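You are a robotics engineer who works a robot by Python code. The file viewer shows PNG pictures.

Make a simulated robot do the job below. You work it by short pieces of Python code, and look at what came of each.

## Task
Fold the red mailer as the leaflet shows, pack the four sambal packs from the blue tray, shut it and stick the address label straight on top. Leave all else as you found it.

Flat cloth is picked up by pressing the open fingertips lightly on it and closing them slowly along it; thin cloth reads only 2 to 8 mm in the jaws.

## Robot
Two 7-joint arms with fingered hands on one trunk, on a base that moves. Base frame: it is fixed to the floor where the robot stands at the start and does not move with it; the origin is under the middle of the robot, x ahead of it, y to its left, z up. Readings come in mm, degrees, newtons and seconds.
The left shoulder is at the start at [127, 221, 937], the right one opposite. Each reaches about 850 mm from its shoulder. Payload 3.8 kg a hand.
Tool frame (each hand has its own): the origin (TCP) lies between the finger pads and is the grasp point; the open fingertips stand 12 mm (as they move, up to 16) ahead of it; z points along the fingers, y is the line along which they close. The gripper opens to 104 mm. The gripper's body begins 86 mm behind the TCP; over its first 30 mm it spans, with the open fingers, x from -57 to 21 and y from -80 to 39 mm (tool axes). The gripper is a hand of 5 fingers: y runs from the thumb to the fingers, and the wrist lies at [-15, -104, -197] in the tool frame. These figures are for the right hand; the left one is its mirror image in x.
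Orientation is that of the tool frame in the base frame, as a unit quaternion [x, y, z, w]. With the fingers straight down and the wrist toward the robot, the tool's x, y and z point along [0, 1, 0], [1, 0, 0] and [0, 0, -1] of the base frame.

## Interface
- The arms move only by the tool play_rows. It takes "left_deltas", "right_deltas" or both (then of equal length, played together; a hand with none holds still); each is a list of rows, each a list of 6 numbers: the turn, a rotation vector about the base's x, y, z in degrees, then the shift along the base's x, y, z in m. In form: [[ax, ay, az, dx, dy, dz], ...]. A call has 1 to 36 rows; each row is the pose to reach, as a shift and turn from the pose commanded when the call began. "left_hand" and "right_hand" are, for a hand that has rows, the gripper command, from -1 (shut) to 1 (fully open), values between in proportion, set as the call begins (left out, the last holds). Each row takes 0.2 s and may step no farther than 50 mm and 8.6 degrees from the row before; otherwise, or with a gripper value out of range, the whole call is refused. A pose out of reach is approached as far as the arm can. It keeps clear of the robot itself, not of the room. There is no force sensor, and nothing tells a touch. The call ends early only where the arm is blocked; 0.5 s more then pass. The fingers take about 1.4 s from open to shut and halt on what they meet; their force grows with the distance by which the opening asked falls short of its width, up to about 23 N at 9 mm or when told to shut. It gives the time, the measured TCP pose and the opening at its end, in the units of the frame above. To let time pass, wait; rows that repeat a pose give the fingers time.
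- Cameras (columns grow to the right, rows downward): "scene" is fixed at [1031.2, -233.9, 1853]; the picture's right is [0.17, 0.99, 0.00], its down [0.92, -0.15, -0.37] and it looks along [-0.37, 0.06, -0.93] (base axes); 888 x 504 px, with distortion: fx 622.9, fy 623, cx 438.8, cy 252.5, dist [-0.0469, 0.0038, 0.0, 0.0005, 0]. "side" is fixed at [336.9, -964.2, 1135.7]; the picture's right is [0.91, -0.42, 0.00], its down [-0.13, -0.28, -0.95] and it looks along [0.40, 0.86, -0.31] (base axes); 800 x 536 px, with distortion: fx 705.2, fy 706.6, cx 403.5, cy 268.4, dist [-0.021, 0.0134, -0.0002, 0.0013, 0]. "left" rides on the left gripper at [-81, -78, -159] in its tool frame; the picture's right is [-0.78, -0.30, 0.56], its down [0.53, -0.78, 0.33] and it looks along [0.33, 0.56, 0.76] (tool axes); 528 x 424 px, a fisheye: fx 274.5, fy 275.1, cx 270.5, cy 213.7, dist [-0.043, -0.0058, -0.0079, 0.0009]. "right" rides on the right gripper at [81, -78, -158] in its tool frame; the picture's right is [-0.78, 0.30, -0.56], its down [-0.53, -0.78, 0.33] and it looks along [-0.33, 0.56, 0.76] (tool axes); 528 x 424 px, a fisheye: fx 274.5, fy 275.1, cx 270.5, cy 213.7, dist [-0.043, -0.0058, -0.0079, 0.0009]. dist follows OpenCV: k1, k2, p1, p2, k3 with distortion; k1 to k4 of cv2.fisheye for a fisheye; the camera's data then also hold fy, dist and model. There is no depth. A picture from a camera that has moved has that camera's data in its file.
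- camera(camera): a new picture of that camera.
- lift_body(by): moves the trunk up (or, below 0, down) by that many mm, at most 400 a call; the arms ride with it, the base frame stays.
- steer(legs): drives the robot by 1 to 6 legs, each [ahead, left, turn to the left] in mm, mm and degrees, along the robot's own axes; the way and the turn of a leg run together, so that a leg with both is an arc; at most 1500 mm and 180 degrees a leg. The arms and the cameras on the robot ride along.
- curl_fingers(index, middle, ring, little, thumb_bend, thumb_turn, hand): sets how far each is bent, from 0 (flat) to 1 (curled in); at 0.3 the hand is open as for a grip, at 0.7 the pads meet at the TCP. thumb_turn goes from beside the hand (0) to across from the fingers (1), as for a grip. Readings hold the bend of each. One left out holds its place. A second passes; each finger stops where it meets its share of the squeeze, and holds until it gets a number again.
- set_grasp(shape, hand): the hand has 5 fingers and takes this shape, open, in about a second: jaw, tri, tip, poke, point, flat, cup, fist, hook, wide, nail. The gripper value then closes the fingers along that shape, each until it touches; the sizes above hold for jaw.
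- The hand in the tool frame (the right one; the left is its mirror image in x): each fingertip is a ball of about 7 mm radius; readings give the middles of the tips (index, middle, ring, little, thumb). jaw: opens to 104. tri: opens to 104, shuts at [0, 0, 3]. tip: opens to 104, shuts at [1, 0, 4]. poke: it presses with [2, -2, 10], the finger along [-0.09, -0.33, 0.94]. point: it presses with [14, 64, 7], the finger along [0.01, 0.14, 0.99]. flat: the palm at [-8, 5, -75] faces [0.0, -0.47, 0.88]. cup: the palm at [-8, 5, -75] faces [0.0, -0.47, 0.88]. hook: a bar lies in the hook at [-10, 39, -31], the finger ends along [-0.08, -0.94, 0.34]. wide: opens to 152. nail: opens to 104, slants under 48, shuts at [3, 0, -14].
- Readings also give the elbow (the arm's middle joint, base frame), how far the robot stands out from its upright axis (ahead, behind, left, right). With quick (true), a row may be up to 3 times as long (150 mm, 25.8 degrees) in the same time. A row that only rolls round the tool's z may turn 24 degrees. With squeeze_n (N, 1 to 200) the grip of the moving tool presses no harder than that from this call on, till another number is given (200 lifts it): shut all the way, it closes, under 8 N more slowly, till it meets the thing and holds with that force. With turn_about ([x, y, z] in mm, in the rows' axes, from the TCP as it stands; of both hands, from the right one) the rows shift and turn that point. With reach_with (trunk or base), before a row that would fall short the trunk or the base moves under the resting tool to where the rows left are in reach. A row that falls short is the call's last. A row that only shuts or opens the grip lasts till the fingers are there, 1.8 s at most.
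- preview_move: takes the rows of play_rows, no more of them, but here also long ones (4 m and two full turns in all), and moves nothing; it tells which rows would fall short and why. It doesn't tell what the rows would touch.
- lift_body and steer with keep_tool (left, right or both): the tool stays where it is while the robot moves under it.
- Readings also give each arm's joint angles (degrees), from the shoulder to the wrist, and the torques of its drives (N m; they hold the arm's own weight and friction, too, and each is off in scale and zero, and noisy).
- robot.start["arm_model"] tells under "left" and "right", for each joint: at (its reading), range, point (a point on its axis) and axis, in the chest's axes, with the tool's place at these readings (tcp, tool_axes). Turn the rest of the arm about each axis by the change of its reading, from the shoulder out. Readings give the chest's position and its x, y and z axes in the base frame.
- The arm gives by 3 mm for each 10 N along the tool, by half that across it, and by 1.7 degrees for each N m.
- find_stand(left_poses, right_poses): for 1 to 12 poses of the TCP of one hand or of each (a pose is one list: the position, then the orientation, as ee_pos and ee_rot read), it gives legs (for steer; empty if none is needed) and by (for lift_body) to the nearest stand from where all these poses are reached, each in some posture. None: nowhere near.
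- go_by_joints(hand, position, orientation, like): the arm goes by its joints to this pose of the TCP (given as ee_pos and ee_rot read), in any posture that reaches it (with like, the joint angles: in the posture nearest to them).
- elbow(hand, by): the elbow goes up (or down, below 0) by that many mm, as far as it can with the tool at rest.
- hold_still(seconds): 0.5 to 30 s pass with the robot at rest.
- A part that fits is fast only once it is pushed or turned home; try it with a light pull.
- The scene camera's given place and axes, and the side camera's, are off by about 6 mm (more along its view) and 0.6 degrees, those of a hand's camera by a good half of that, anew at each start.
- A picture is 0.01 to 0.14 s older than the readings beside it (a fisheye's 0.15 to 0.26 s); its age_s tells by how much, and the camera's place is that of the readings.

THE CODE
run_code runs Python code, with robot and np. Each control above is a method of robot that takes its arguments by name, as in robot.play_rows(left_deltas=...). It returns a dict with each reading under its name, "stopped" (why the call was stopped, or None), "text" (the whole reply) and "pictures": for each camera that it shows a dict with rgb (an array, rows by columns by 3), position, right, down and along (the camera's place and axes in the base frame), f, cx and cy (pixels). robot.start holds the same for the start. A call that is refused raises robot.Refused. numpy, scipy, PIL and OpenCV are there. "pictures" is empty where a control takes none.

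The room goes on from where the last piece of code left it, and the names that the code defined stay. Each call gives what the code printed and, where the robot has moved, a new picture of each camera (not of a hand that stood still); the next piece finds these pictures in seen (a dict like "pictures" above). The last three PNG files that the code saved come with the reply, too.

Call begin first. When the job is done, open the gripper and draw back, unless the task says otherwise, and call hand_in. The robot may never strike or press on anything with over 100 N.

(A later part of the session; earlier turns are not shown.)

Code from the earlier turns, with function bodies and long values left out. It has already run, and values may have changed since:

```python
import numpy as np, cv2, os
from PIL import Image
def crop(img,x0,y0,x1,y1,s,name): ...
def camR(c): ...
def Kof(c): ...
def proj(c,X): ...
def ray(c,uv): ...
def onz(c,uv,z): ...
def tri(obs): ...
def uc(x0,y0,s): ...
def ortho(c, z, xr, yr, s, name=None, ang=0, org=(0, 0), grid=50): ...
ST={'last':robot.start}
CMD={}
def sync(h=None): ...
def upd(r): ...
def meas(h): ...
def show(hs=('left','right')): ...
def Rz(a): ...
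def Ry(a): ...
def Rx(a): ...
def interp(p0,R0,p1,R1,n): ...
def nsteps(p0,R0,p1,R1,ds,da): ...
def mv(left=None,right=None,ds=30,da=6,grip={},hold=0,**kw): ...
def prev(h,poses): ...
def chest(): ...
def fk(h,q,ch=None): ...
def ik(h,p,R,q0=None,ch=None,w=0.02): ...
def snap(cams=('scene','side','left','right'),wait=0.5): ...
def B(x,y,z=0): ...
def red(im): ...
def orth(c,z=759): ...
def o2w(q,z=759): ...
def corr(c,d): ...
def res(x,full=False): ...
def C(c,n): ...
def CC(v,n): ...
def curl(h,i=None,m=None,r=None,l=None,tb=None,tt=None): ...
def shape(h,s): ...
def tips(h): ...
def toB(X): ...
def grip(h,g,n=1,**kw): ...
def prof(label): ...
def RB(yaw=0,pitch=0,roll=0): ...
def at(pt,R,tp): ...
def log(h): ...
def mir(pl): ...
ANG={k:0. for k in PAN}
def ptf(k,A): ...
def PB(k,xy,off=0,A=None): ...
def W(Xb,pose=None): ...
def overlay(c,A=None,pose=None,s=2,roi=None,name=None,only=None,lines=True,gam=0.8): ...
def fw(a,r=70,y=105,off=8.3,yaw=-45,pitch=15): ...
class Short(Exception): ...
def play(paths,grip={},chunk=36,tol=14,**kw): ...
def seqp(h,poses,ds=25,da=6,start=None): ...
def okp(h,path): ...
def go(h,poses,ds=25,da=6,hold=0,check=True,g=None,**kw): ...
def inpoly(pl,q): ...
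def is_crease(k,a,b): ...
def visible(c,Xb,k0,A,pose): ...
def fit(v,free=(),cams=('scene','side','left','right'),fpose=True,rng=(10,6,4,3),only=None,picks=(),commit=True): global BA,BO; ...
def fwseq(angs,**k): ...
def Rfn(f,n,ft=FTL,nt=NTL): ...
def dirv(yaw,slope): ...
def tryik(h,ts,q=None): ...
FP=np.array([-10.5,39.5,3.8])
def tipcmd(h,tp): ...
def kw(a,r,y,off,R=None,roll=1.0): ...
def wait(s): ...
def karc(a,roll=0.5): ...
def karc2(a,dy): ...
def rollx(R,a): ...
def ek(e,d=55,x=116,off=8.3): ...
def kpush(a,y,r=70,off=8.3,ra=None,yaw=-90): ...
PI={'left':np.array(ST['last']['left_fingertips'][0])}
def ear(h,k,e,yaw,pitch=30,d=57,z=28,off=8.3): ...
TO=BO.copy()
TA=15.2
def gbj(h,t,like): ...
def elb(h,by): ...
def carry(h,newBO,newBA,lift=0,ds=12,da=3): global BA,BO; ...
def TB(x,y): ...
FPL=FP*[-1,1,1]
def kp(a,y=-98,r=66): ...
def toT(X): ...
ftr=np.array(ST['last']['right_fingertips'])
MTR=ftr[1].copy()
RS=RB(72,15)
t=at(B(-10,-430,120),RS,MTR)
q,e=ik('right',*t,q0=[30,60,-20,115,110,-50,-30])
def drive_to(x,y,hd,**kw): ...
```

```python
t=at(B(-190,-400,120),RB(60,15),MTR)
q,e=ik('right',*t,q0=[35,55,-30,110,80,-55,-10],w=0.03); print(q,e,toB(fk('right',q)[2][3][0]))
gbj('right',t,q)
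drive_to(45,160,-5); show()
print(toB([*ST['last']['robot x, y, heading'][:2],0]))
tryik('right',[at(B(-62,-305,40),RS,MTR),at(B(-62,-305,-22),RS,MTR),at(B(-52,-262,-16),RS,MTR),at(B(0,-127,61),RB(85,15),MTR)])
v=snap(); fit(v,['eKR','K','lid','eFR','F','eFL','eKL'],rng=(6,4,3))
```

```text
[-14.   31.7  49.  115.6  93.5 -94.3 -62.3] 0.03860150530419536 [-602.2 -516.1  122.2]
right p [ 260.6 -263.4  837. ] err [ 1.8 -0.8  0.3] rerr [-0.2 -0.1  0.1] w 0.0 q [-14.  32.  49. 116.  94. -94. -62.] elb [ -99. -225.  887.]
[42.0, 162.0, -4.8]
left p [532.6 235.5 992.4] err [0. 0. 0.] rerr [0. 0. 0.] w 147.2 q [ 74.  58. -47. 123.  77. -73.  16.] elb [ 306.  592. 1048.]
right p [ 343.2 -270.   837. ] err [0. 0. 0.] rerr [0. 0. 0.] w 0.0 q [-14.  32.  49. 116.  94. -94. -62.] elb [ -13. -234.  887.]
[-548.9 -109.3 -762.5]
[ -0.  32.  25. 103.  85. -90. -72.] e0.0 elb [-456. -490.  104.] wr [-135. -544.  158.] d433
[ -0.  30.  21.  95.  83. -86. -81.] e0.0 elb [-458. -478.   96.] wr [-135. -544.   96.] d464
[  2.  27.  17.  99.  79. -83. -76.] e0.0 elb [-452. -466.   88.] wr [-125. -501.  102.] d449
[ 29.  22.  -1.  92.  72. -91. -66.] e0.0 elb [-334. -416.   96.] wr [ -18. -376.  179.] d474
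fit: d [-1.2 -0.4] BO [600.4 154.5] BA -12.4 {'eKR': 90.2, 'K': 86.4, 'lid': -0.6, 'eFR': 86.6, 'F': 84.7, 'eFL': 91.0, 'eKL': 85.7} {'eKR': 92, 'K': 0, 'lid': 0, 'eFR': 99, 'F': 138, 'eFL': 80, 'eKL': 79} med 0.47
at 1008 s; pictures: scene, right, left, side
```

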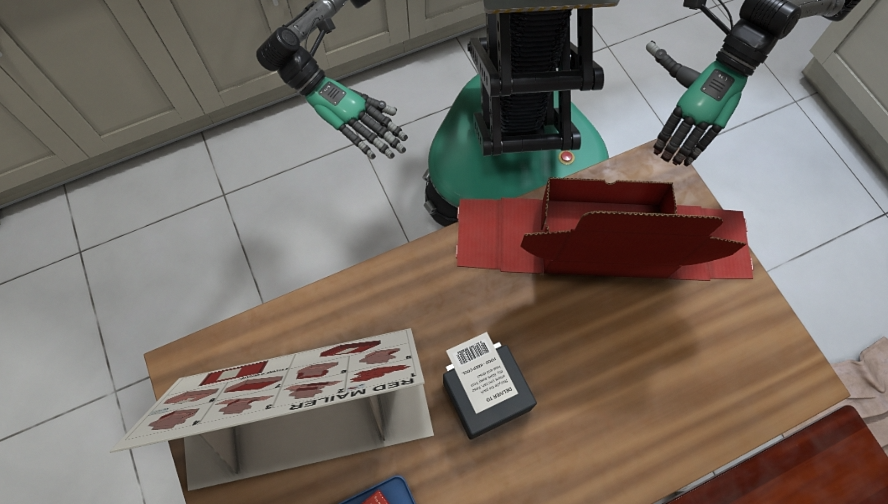

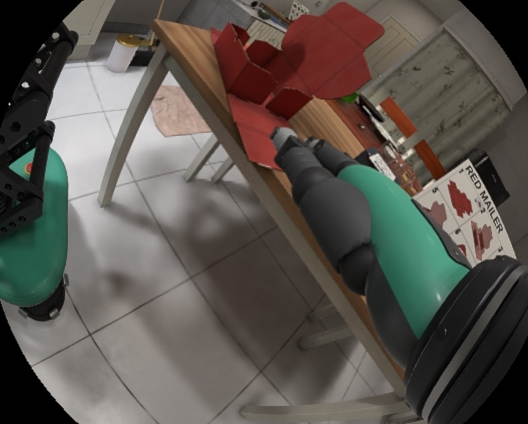

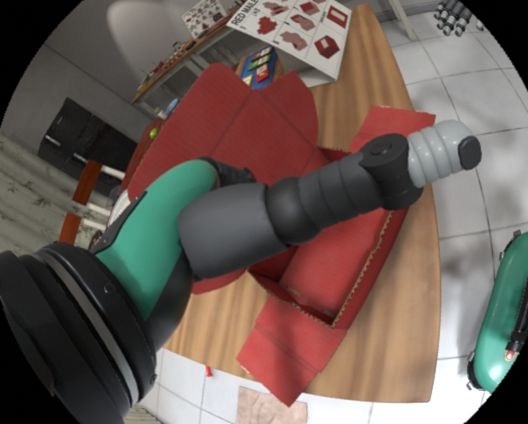

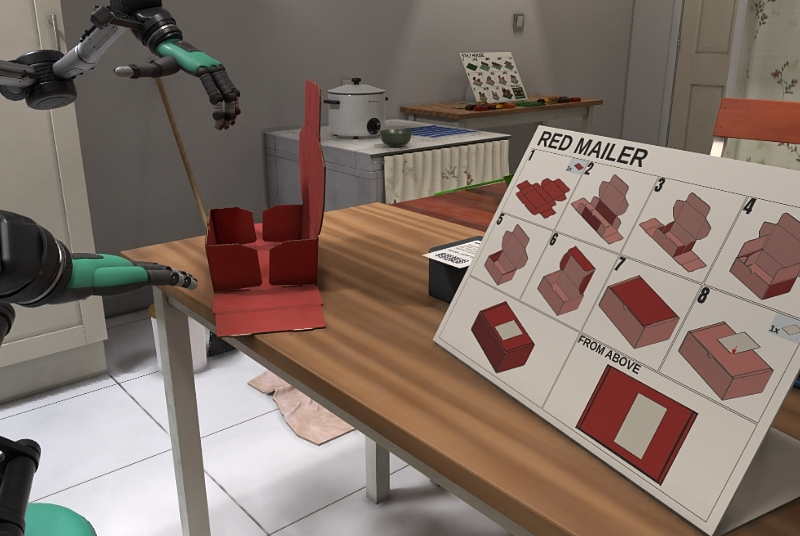

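```python
go('left',[at(B(0,25,130),RB(-12,0),FPL),at(B(0,25,20),RB(-12,0),FPL)]); go('left',[at(B(0,25,-4),RB(-12,0),FPL)],ds=7,hold=1); log('left')
RS=RB(72,15)
print(toT(at(B(-56,-262,-16),RS,MTR)[0]+RS.apply(ftr))[:,0])
go('right',[at(B(-75,-320,60),RS,MTR),at(B(-70,-305,-20),RS,MTR)])
go('right',[at(B(-56,-262,-18),RS,MTR)],ds=10,hold=1); log('right')
def sw(h,a,r=60,x=0,yaw=80,pitch=15,tp=None):
    sg=1 if h=='left' else -1; k='SL' if sg>0 else 'SR'
    return at(W(PB(k,(x,sg*(118.5+r)),-8.3,{k:a})),RB(-sg*yaw,pitch),tp if tp is not None else MTR*[-sg,1,1])
go('right',[at(B(-56,-260,10),RS,MTR),at(B(-50,-245,28),RS,MTR),at(B(-30,-205,28),RS,MTR),sw('right',38,r=65,x=-10,yaw=76)],ds=8,hold=1); log('right'); log('left')
v=snap(); ANG['SR']=36; ANG['sR']=5; ANG['IR']=5; fit(v,['SR','IR','eKR','K','eFR','F'],rng=(16,10,6,4,3))
overlay(CC(v,'side'),roi=(150,130,400,360),s=3,name='a.png')
```

```text
cmd [-40.8  22.9  -0.2] err [ 1.8  0.4 10.4] tipz [ 6.3  7.3 11.9 24.1 99.2] ft [  -6.4   39.     5.1   10.4   39.2    4.1 -106.9  -47.3  -90.7] tq [ 2.8  2.2  1.4  0.1  0.5 -0.6 -0.1]
[-189.1 -165.6 -157.4 -158.1 -241.6]
cmd [ -96.6 -351.8  -63.8] err [ 1.  -0.8 -0.9] tipz [-15.4 -18.6 -16.2  -9.7  -4.6] ft [ 10.9  96.1 -25.  -10.9 106.5 -18.9  40.9  55.6 -47. ] tq [ 5.8 10.5  3.7  4.6  0.7  0.3 -0.1]
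cmd [ -44.3 -267.3  -13.5] err [ 1.6  0.3 -1.7] tipz [33.6 30.6 33.  39.7 44.6] ft [ 12.1  96.5 -24.7  -9.8 106.  -19.1  40.9  55.6 -47. ] tq [10.3  7.6  3.6  5.5  0.9  0.7  0. ]
cmd [-40.8  22.9  -0.2] err [ 2.7 -1.4 11.7] tipz [  8.2   9.2  13.4  25.6 100.4] ft [  -7.2   39.5    4.8   11.3   39.     3.8 -106.9  -47.3  -90.7] tq [ 2.5  3.4  1.4  0.2  0.7 -1.1 -0.1]
fit: d [ 0.3 -0. ] BO [600.7 154.5] BA -12.2 {'SR': 37.4, 'IR': -6.4, 'eKR': 89.8, 'K': 86.4, 'eFR': 86.5, 'F': 86.8} {'SR': 67, 'IR': 109, 'eKR': 68, 'K': 0, 'eFR': 81, 'F': 92} med 0.47
at 1022 s; pictures: scene, right, left, side, a.png
```

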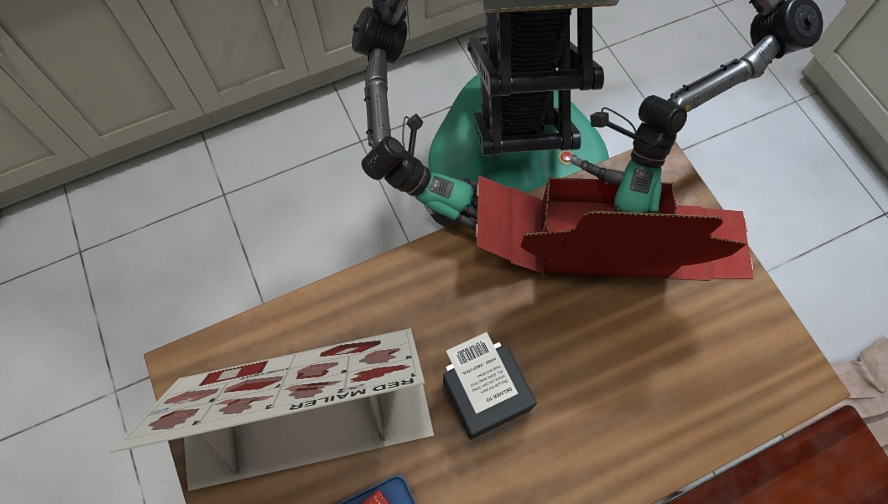

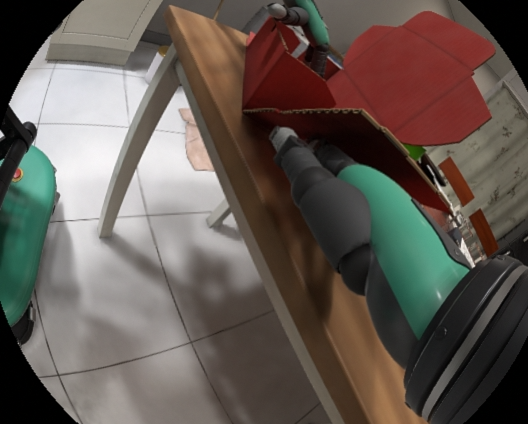

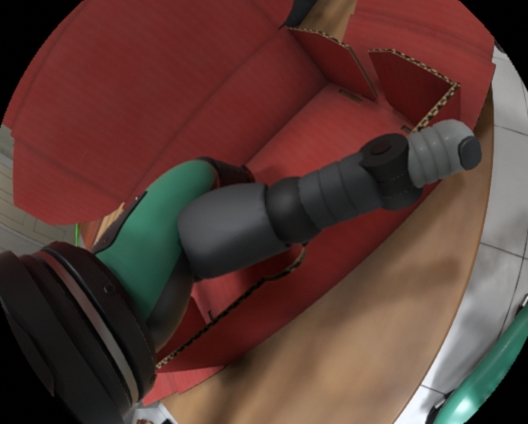

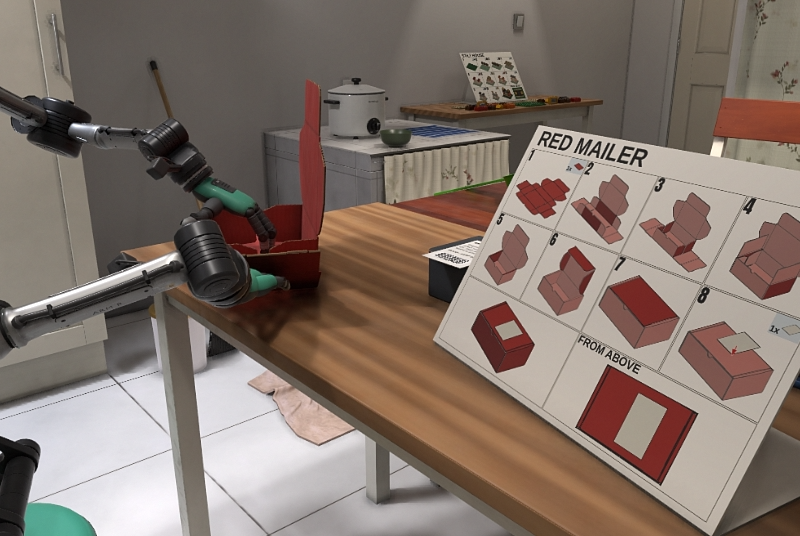

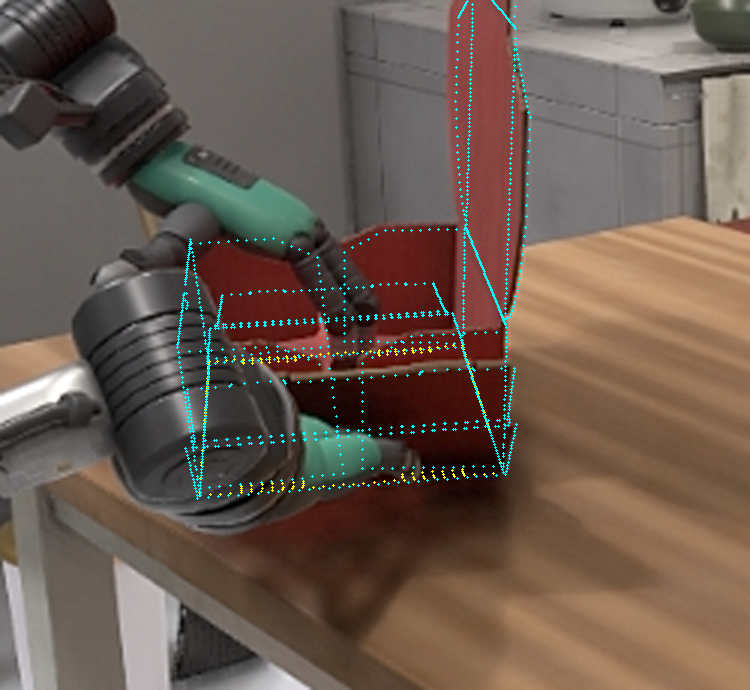

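```python
ANG['sR']=0;ANG['IR']=0
go('right',[sw('right',a,x=-8,yaw=78) for a in (48,58,68,78,86,92)],ds=6,hold=1); log('right'); log('left')
v=snap(); ANG['SR']=88; fit(v,['SR','IR','K','F'],rng=(16,10,6,4,3))
Image.fromarray(np.hstack([overlay(CC(v,n),s=1.4) for n in ('left','right')])).save('a.png')
```

```text
cmd [ -39.  -218.3   13.2] err [ 1.1 -2.2  0.3] tipz [63.5 63.1 62.9 69.3 73.7] ft [ 11.4  95.2 -25.2 -11.7 106.1 -21.7  40.9  55.6 -47. ] tq [10.3  2.4  1.5  5.2  1.1  0.9 -0.1]
cmd [-41.1  23.   -0.2] err [ 3.  -1.3  9.8] tipz [ 6.7  8.4 11.5 23.8 98.2] ft [  -5.7   40.6    4.2    9.7   39.7    2.5 -106.9  -47.3  -90.7] tq [ 3.4  1.1  1.9  1.6  0.8 -0.6 -0.1]
fit: d [0.4 0.5] BO [601.1 154.9] BA -12.2 {'SR': 91.0, 'IR': 0.4, 'K': 86.3, 'F': 86.7} {'SR': 53, 'IR': 103, 'K': 0, 'F': 69} med 0.47
at 1026 s; pictures: scene, right, side, a.png
```

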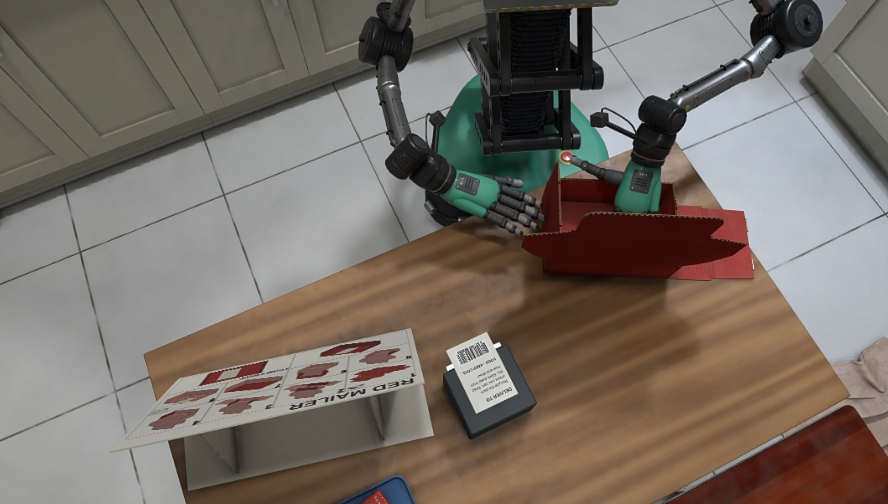

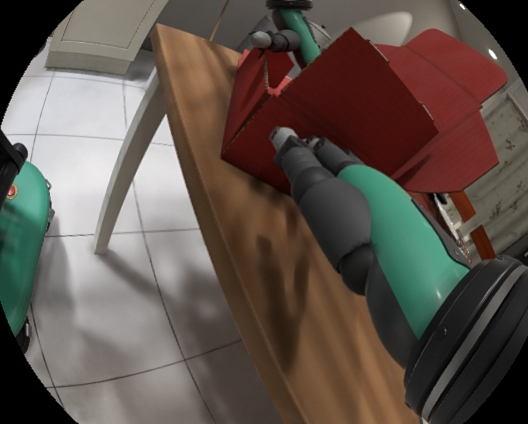

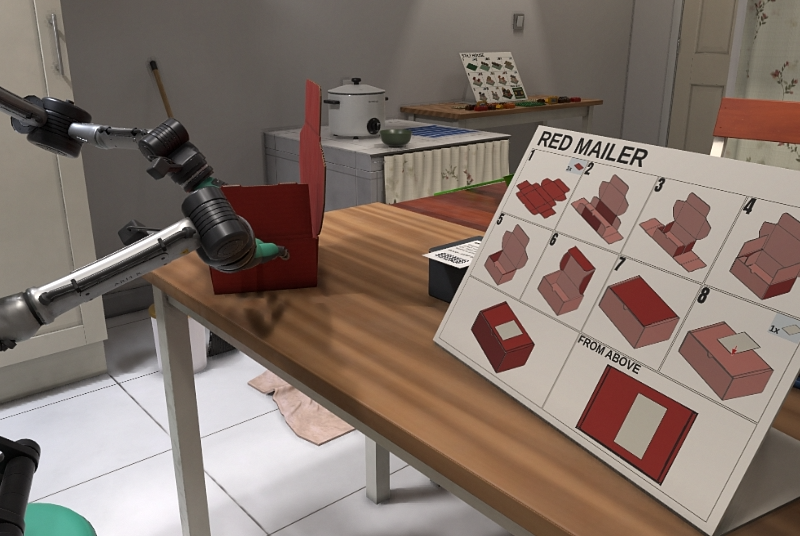

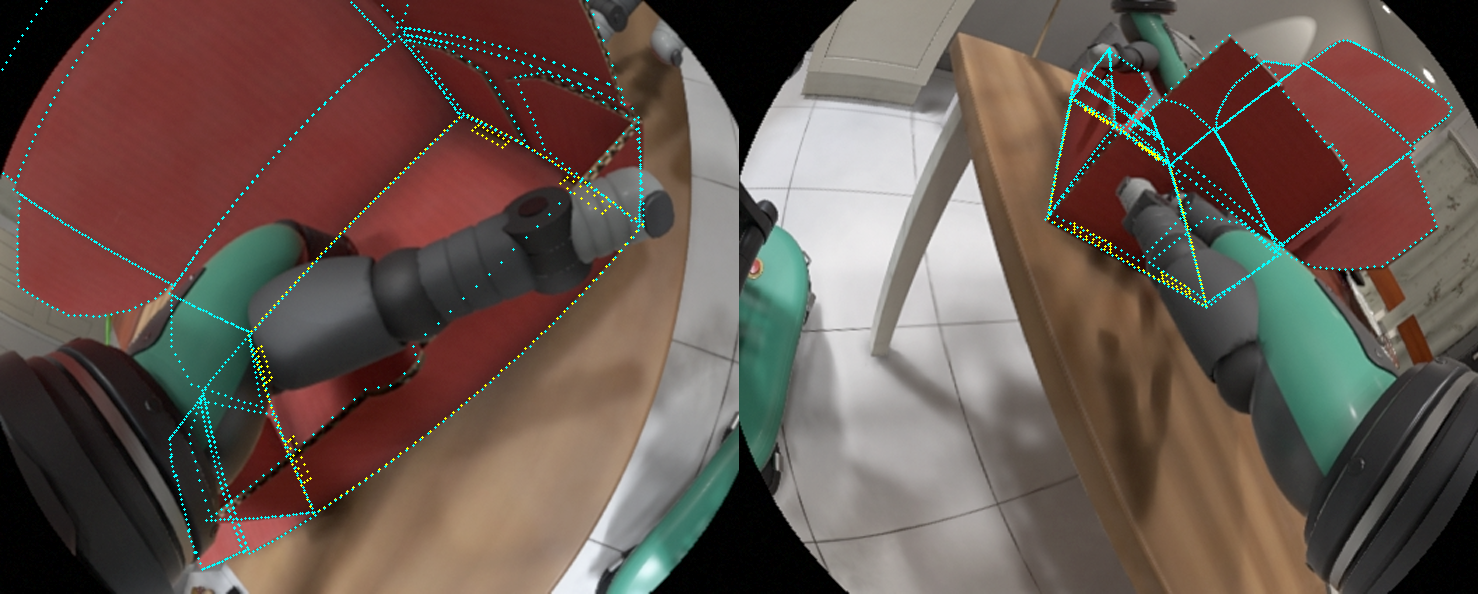

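```python
wait(70)
go('right',[sw('right',a,x=-8,yaw=78) for a in (85,75,60)],ds=6,hold=1,check=False)
go('right',[at(B(-30,-240,70),RS,MTR),at(B(-130,-240,130),RB(45,10),MTR)])
v=snap(); ANG['SR']=74; fit(v,['SR','IR','K','F','eKR','eFR'],rng=(16,10,6,4,3))
go('left',[at(B(0,25,30),RB(-12,0),FPL),at(B(-10,25,130),RB(-12,0),FPL),at(B(-60,200,150),RB(-40,10),FPL),at(B(-70,330,120),RB(-55,15),FPL)])
shape('left','flat'); shape('right','jaw'); curl('right',.45,.45,.45,.45,0,0); wait(1.5)
ftl=np.array(ST['last']['left_fingertips']); MTL=ftl[1].copy()
RL=RB(-56,15)
print(toT(at(B(-58,266,-16),RL,MTL)[0]+RL.apply(ftl)))
tryik('left',[at(B(-80,310,-20),RL,MTL),at(B(-58,266,-16),RL,MTL),sw('left',40,x=-15,yaw=62),sw('left',90,x=-10,yaw=72)])
show()
```

```text
right hand would fall short: row 10, 11 (row 10: joint 4 at its end (1 is at the shoulder); short by 15.0 mm and 3.0 degrees; the last pose is in reach with the trunk moved by 100.0 mm; with reach_with the robot looks for a place from which the rows are in reach)
Traceback (most recent call last):
  File "code62", line 4, in <module>
    go('right',[at(B(-30,-240,70),RS,MTR),at(B(-130,-240,130),RB(45,10),MTR)])
    ~~^^^^^^^^^^^^^^^^^^^^^^^^^^^^^^^^^^^^^^^^^^^^^^^^^^^^^^^^^^^^^^^^^^^^^^^^
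  File "code19", line 36, in go
    if check and not okp(h,path): raise Short('preview')
                                  ^^^^^^^^^^^^^^^^^^^^^^
Short: preview
at 1099 s; pictures: scene, right, side
```

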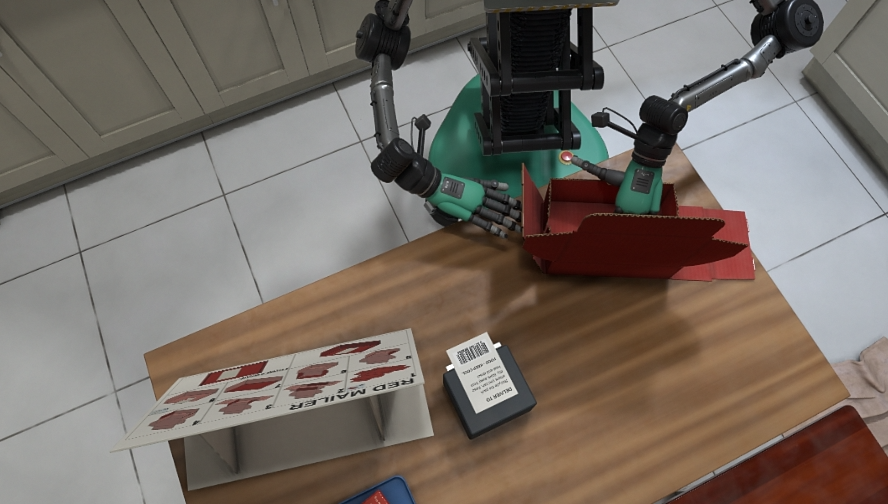

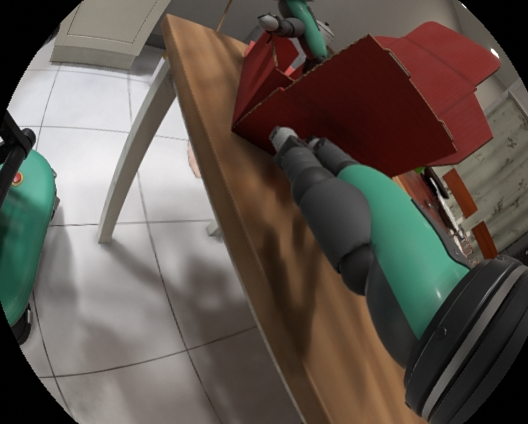

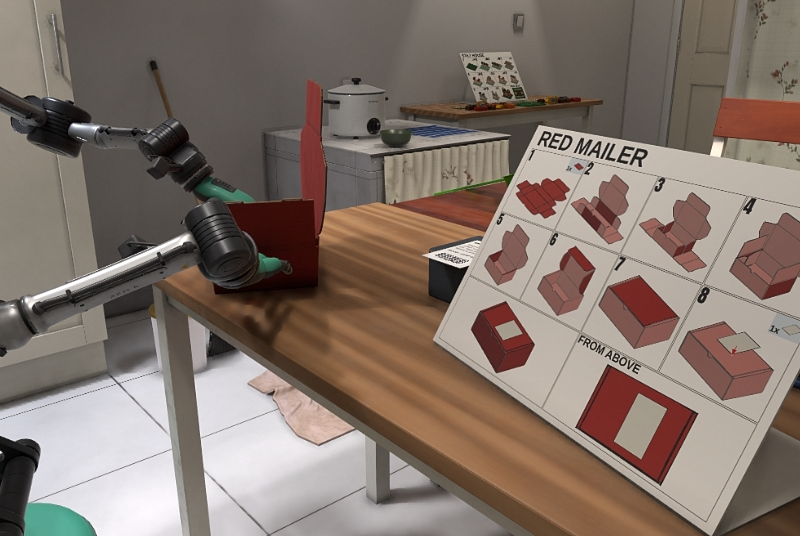

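```python
go('right',[at(B(-25,-260,70),RS,MTR),at(B(-10,-270,190),RB(60,10),MTR)])
v=snap(); ANG['SR']=70; fit(v,['SR','IR','K','F','eKR','eFR'],rng=(16,10,6,4,3))
go('left',[at(B(0,25,30),RB(-12,0),FPL),at(B(-10,25,130),RB(-12,0),FPL),at(B(-50,200,150),RB(-40,10),FPL),at(B(-70,330,120),RB(-55,15),FPL)])
shape('left','flat'); shape('right','jaw'); curl('right',.45,.45,.45,.45,0,0); wait(1.5)
ftl=np.array(ST['last']['left_fingertips']); MTL=ftl[1].copy()
RL=RB(-56,15)
print(toT(at(B(-58,266,-16),RL,MTL)[0]+RL.apply(ftl)))
tryik('left',[at(B(-80,310,-20),RL,MTL),at(B(-58,266,-16),RL,MTL),sw('left',40,x=-15,yaw=62),sw('left',90,x=-10,yaw=72)])
show()
```

```text
fit: d [-0.3  2.9] BO [601.5 157.8] BA -12.5 {'SR': 67.5, 'IR': 4.4, 'K': 85.9, 'F': 86.0, 'eKR': 89.7, 'eFR': 87.6} {'SR': 82, 'IR': 103, 'K': 0, 'F': 101, 'eKR': 48, 'eFR': 63} med 0.48
[[ 54.  332.8 -12.4]
 [ 79.4 324.1 -16. ]
 [ 98.9 335.9 -13.9]
 [119.2 363.1  -7.9]
 [ 21.6 372.   -1.5]]
[  36.   69.  -46.   61.  139.  -66. -104.] e0.0 elb [-477.  379.  242.] wr [-217.  519.   98.] d565
[ 36.  69. -47.  69. 137. -59. -98.] e0.0 elb [-476.  379.  242.] wr [-195.  475.  102.] d544
[ 47.  65. -50.  79. 126. -58. -83.] e0.0 elb [-445.  371.  238.] wr [-129.  393.  149.] d517
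[ 56.  58. -52.  75. 121. -68. -83.] e0.0 elb [-407.  357.  233.] wr [-83. 366. 176.] d529
left p [581.  525.4 876.2] err [ 1.3 -1.9  0.3] rerr [-0.   0.1  0. ] w 0.0 q [ 50.  81. -44.  80. 134. -68. -78.] elb [ 209.  654. 1070.]
right p [ 459.6 -174.8  915.4] err [ 1.8 -0.1  0. ] rerr [-0.1 -0.1  0.1] w 145.1 q [ 15.  42.  21. 119.  82. -92. -34.] elb [ 112. -272.  897.]
at 1112 s; pictures: scene, right, left, side
```

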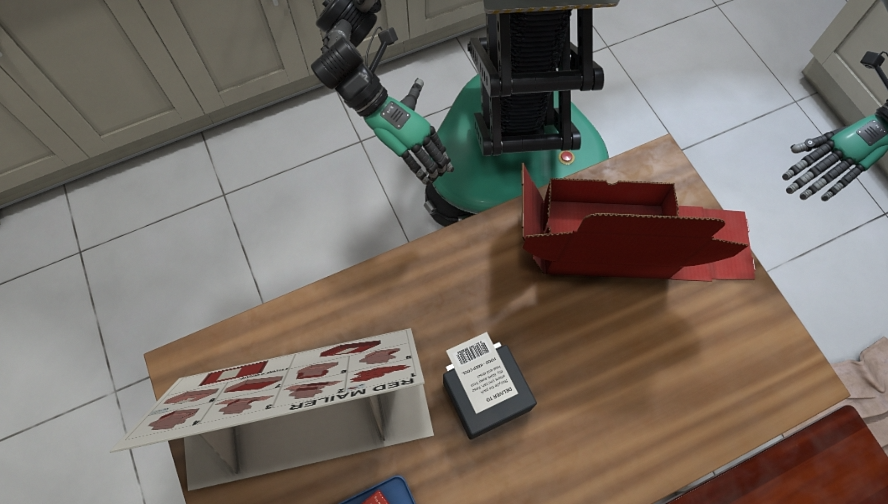

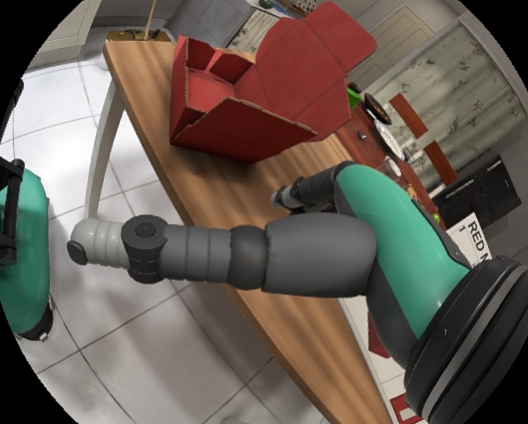

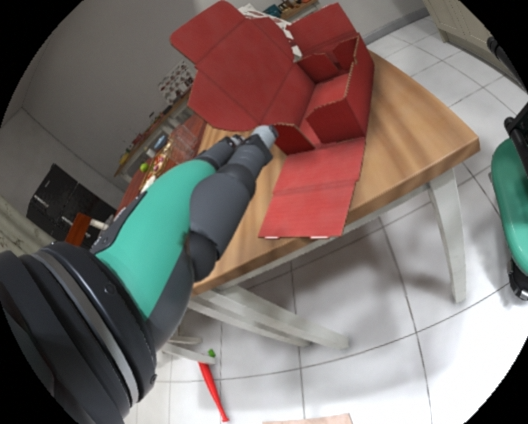

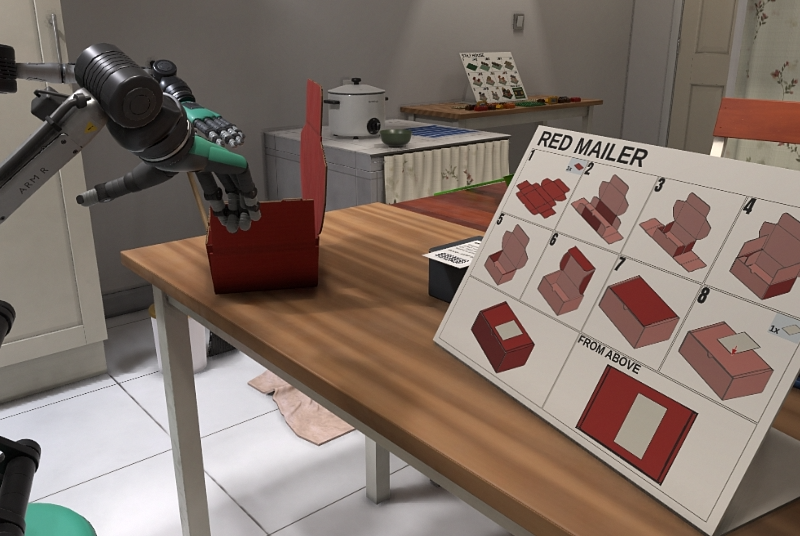

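```python
go('right',[at(B(-10,-230,200),RB(45,12),FP),at(B(-10,-80,195),RB(20,12),FP),at(B(-5,-20,130),RB(12,5),FP),at(B(0,-20,20),RB(12,0),FP)]); go('right',[at(B(0,-20,-4),RB(12,0),FP)],ds=7,hold=1); log('right')
go('left',[at(B(-75,315,50),RL,MTL),at(B(-75,308,-22),RL,MTL)])
go('left',[at(B(-50,260,-18),RL,MTL)],ds=10,hold=1); log('left')
go('left',[at(B(-50,258,10),RL,MTL),at(B(-46,243,28),RL,MTL),at(B(-30,205,28),RL,MTL),sw('left',38,r=62,x=-20,yaw=64)],ds=8,hold=1); log('left')
v=snap(); ANG['SL']=38; fit(v,['SL','IL','K','F'],rng=(16,10,6,4,3)); show()
```

```text
cmd [-40.8 -17.9  -0.2] err [3.8 0.2 9.7] tipz [ 8.9  9.7 10.5 23.  95.5] ft [  6.4  59.6   2.5 -10.9  37.    1.  108.3 -44.  -87.3] tq [ 2.9  0.8 -0.3  0.   1.3 -0.6 -0. ]
cmd [-114.1  334.5  -63.7] err [-0.4  1.6  1.5] tipz [-12.6 -16.7 -14.   -8.1  -1.8] ft [-12.8  96.  -25.3  11.2 105.8 -18.4 -40.7  57.8 -46.9] tq [ 6.9  9.1 10.4  3.7  0.8 -0.1 -0. ]
cmd [-72.7 255.8 -15.4] err [-1.2  1.6  2.1] tipz [35.4 32.8 34.9 40.9 47. ] ft [-11.8  97.6 -24.   10.7 106.  -19.  -40.7  57.8 -46.9] tq [ 8.3  7.8 11.1  3.7  0.9 -0.   0.1]
fit: d [ 0.4 -0.1] BO [601.9 157.6] BA -12.4 {'SL': 41.5, 'IL': -5.1, 'K': 85.8, 'F': 87.8} {'SL': 49, 'IL': 97, 'K': 0, 'F': 93} med 0.54
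left p [585.  425.4 749.5] err [-0.7  2.1  2.4] rerr [-0.1 -0.3  0.1] w 0.0 q [ 51.  65. -56.  77. 129. -60. -87.] elb [ 254.  616. 1010.]
right p [561.9 149.  773.3] err [ 4.1 -0.1 11. ] rerr [ 0.6 -2.1 -0.2] w 145.5 q [ 49.  14. -59. 102.   8. -86.  56.] elb [ 272. -130.  890.]
at 1128 s; pictures: scene, right, left, side
```

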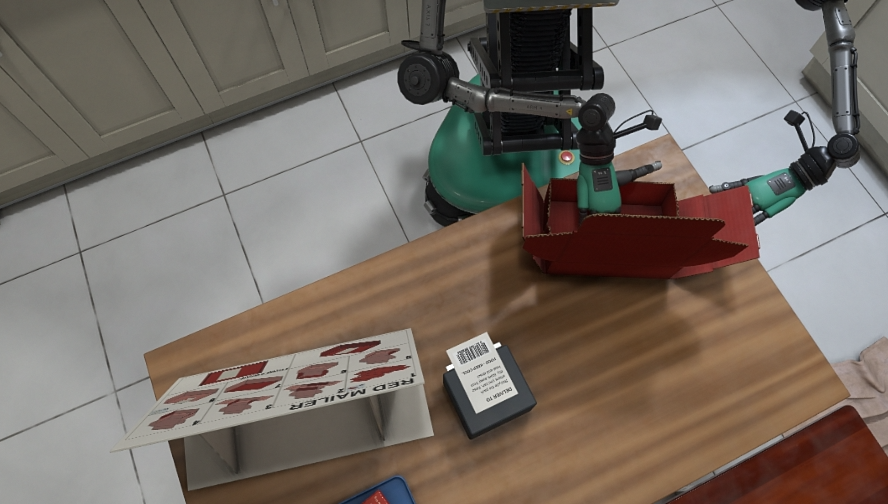

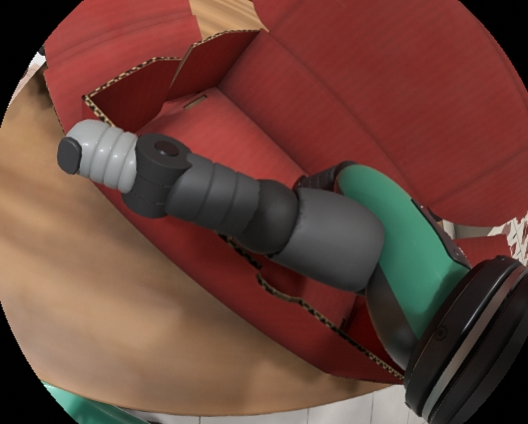

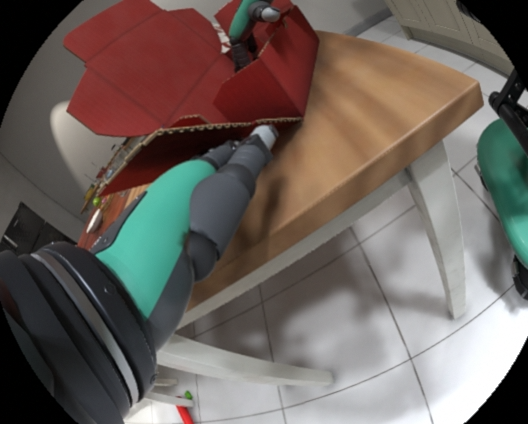

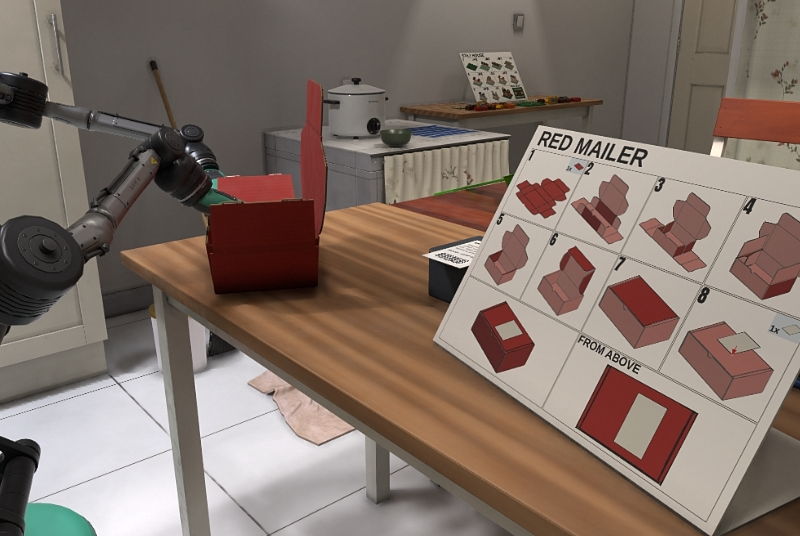

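```python
print(onz(CC(v,'scene'),[(803,75),(888,160)],0))
ANG['IL']=0
go('left',[sw('left',a,x=-18,yaw=66+(a-40)/5) for a in (48,58,68,78,86,92)],ds=6,hold=1); log('left'); log('right')
v=snap(); ANG['SL']=90; fit(v,['SL','IL','K','F'],rng=(16,10,6,4,3))
Image.fromarray(np.hstack([overlay(CC(v,n),s=1.4) for n in ('left','right')])).save('a.png')
wait(30)
```

```text
[[-217.8 1338.5   -0. ]
 [ 177.3 1498.6   -0. ]]
cmd [-51.6 217.4  13.2] err [ 0.5  0.6 -0. ] tipz [62.1 56.5 61.3 67.4 73.3] ft [-11.8  95.5 -25.   11.  104.5 -16.7 -40.7  57.8 -46.9] tq [ 8.6  2.4  9.8  6.2  1.3 -0.3 -0.1]
cmd [-41.3 -17.8  -0.2] err [ 3.7  0.8 11.4] tipz [ 7.7  9.  12.7 24.7 99. ] ft [  4.3  34.7   4.9 -10.2  39.3   3.7 106.8 -44.4 -88.7] tq [ 3.2  0.9 -0.5 -0.8  1.2 -1.  -0.2]
fit: d [-0.4  0. ] BO [601.5 157.7] BA -12.4 {'SL': 91.7, 'IL': 2.3, 'K': 83.1, 'F': 87.6} {'SL': 24, 'IL': 109, 'K': 0, 'F': 86} med 0.55
at 1161 s; pictures: scene, left, side, a.png
```

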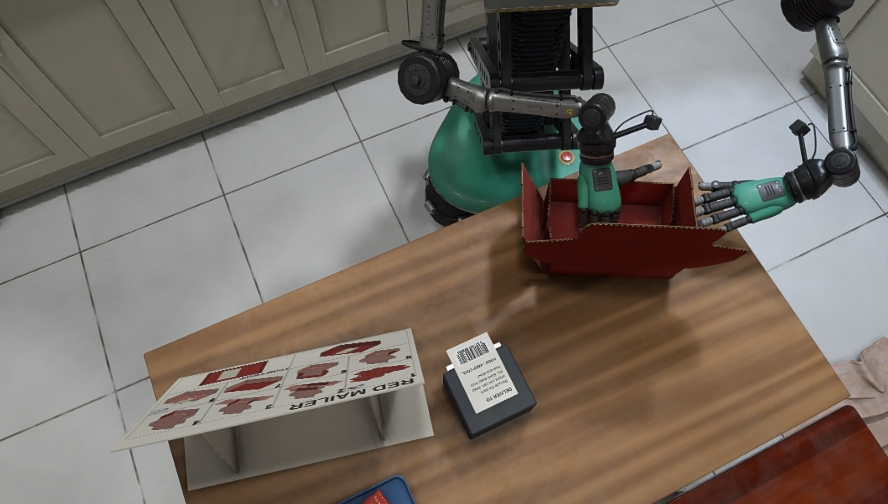

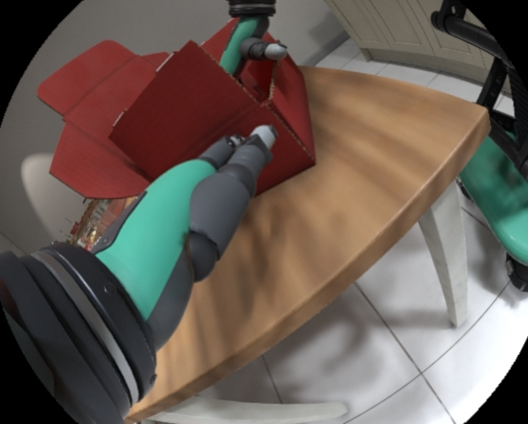

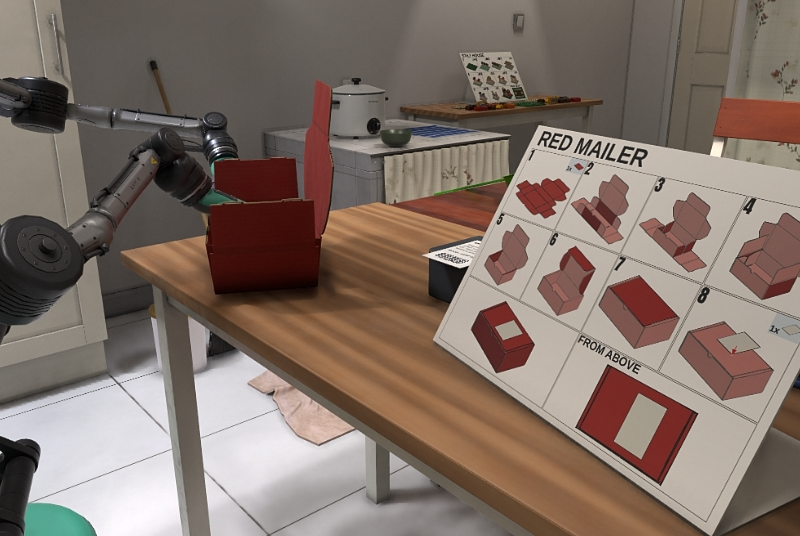

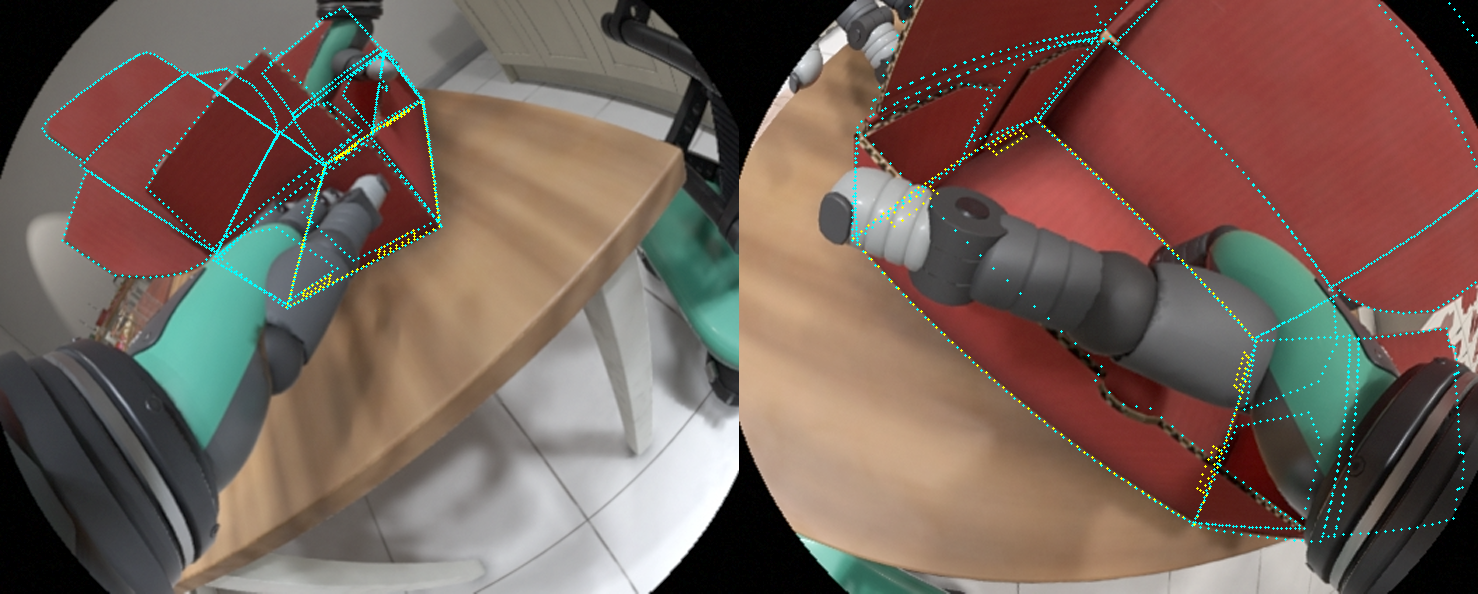

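```python
go('left',[sw('left',a,x=-18,yaw=75) for a in (85,75,58)],ds=6,hold=1,check=False)
go('left',[at(B(-30,260,80),RB(-70,15),MTL),at(B(-20,290,170),RB(-70,15),MTL)])
shape('left','jaw')
go('right',[at(B(0,-20,22),RB(12,0),FP),at(B(2,-48,22),RB(26,0),FP)]); go('right',[at(B(2,-48,-5),RB(26,0),FP)],ds=7,hold=1); log('right')
v=snap(); ANG['SL']=70; fit(v,['SL','IL','K','F'],rng=(16,10,6,4,3))
JM=np.array([11,59,4.])
def split(ph): s=min(90,ph*0.53); return s,ph-s
def iw(h,ph,S=90,r=52,x=-4,yaw=86,pitch=20,tp=None,off=8.3):
    sg=1 if h=='left' else -1; sn='L' if sg>0 else 'R'; s,I=split(ph)
    return at(W(PB('I'+sn,(x,sg*(204+r)),-off,{'S'+sn:S,'s'+sn:s,'I'+sn:I})),RB(-sg*yaw,pitch),JM*[sg,1,1] if tp is None else tp)
tryik('left',[iw('left',0,S=58,pitch=35),iw('left',0,pitch=30),iw('left',90,pitch=20),iw('left',120,pitch=10),(B(-14,115,30),RB(-86,0))])
```

```text
cmd [-38.1 -55.9  -1.2] err [ 3.9  2.5 12. ] tipz [ 7.3  7.9 12.1 24.1 99.6] ft [  4.8  30.8   4.6 -11.1  39.8   4.2 105.9 -45.6 -89.7] tq [ 2.6  4.3 -1.  -1.1  0.7 -1.1 -0.2]
fit: d [ 0.3 -0.7] BO [601.7 157. ] BA -12.5 {'SL': 69.0, 'IL': 1.3, 'K': 83.1, 'F': 87.2} {'SL': 59, 'IL': 115, 'K': 0, 'F': 98} med 0.48
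[  80.   31.  -52.   11.  126. -109. -111.] e1.5 elb [-283.  268.  268.] wr [-19. 447. 183.] d623
[ 69.  44. -50.  56. 130. -90. -90.] e0.0 elb [-342.  321.  243.] wr [-17. 369. 229.] d575
[ 67.  44. -55.  69. 121. -78. -82.] e0.0 elb [-343.  317.  234.] wr [-15. 284. 223.] d545
[ 70.  44. -60.  72. 112. -77. -77.] e0.0 elb [-338.  316.  241.] wr [-14. 259. 231.] d537
[ 72.  41. -65.  73. 103. -75. -71.] e0.0 elb [-324.  305.  244.] wr [ -6. 220. 227.] d535
at 1171 s; pictures: scene, right, left, side
```

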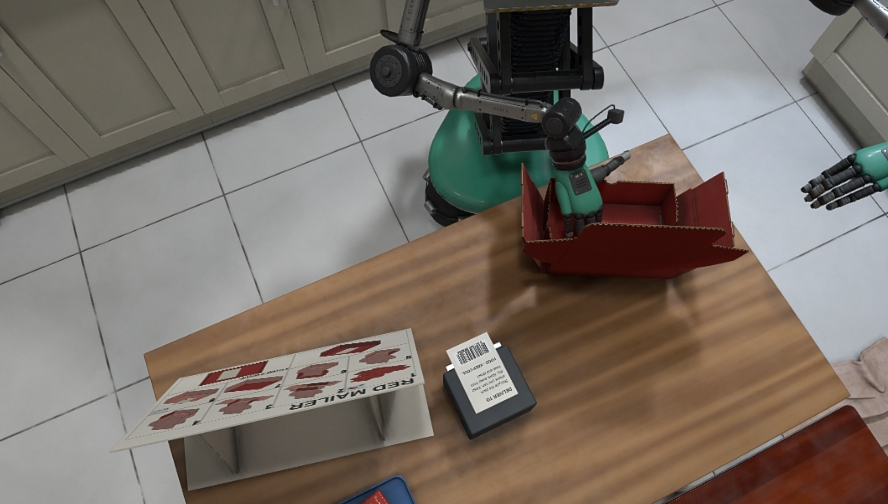

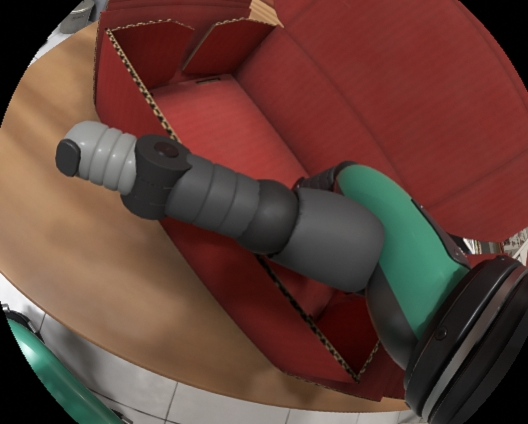

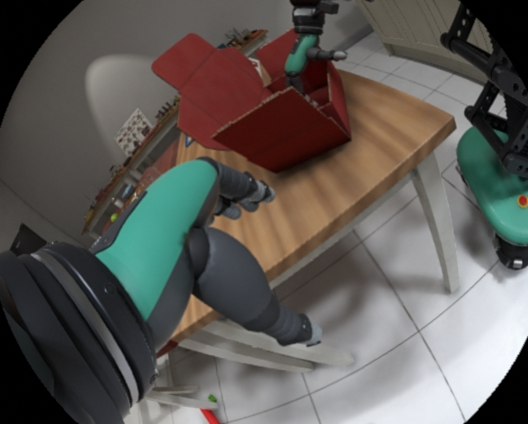

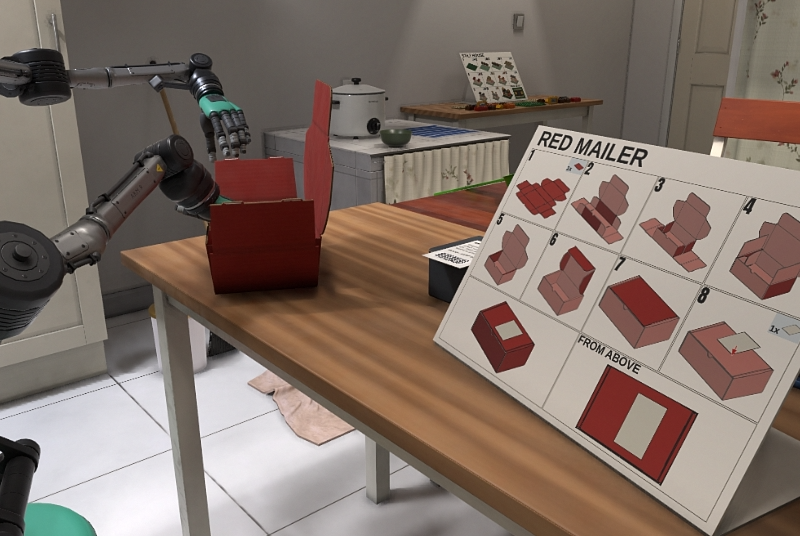

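```python
go('left',[at(B(-10,235,130),RB(-68,30),JM),iw('left',0,S=60,yaw=70,pitch=30,x=-10)],ds=15)
go('left',[iw('left',0,S=70,yaw=74,pitch=30,x=-8),iw('left',4,S=80,yaw=78,pitch=30),iw('left',15,S=88,yaw=84,pitch=30)]+[iw('left',ph,pitch=30-ph/9) for ph in (25,35,45,55,65)],ds=7,hold=1); log('left'); log('right')
v=snap(); ANG['SL']=90; ANG['sL'],ANG['IL']=split(62); fit(v,['SL','sL','IL','K','F'],rng=(16,10,6,4,3))
Image.fromarray(np.hstack([overlay(CC(v,n),s=1.4) for n in ('left','right')])).save('a.png')
```

```text
cmd [-18.9 126.   93.4] err [-1.3  0.1  1.1] tipz [114.4 115.9 118.3 134.5  71.7] ft [ -6.5  59.1   3.3  11.4  60.1   2.2   0.1 -59.   -0.1] tq [9.4 2.2 9.3 4.5 0.6 0.2 0. ]
cmd [-38.4 -55.2  -1.2] err [ 3.5  2.5 11.7] tipz [ 7.1  7.7 12.  24.  99.1] ft [  4.8  30.8   4.6 -11.1  39.8   4.2 105.9 -45.6 -89.7] tq [ 3.1  3.6 -0.7 -1.1  0.7 -1.1 -0.3]
fit: d [0.2 0.2] BO [602.  157.2] BA -12.5 {'SL': 94.6, 'sL': 44.3, 'IL': 13.4, 'K': 83.2, 'F': 87.3} {'SL': 28, 'sL': 3, 'IL': 110, 'K': 0, 'F': 88} med 0.55
at 1182 s; pictures: scene, left, side, a.png
```

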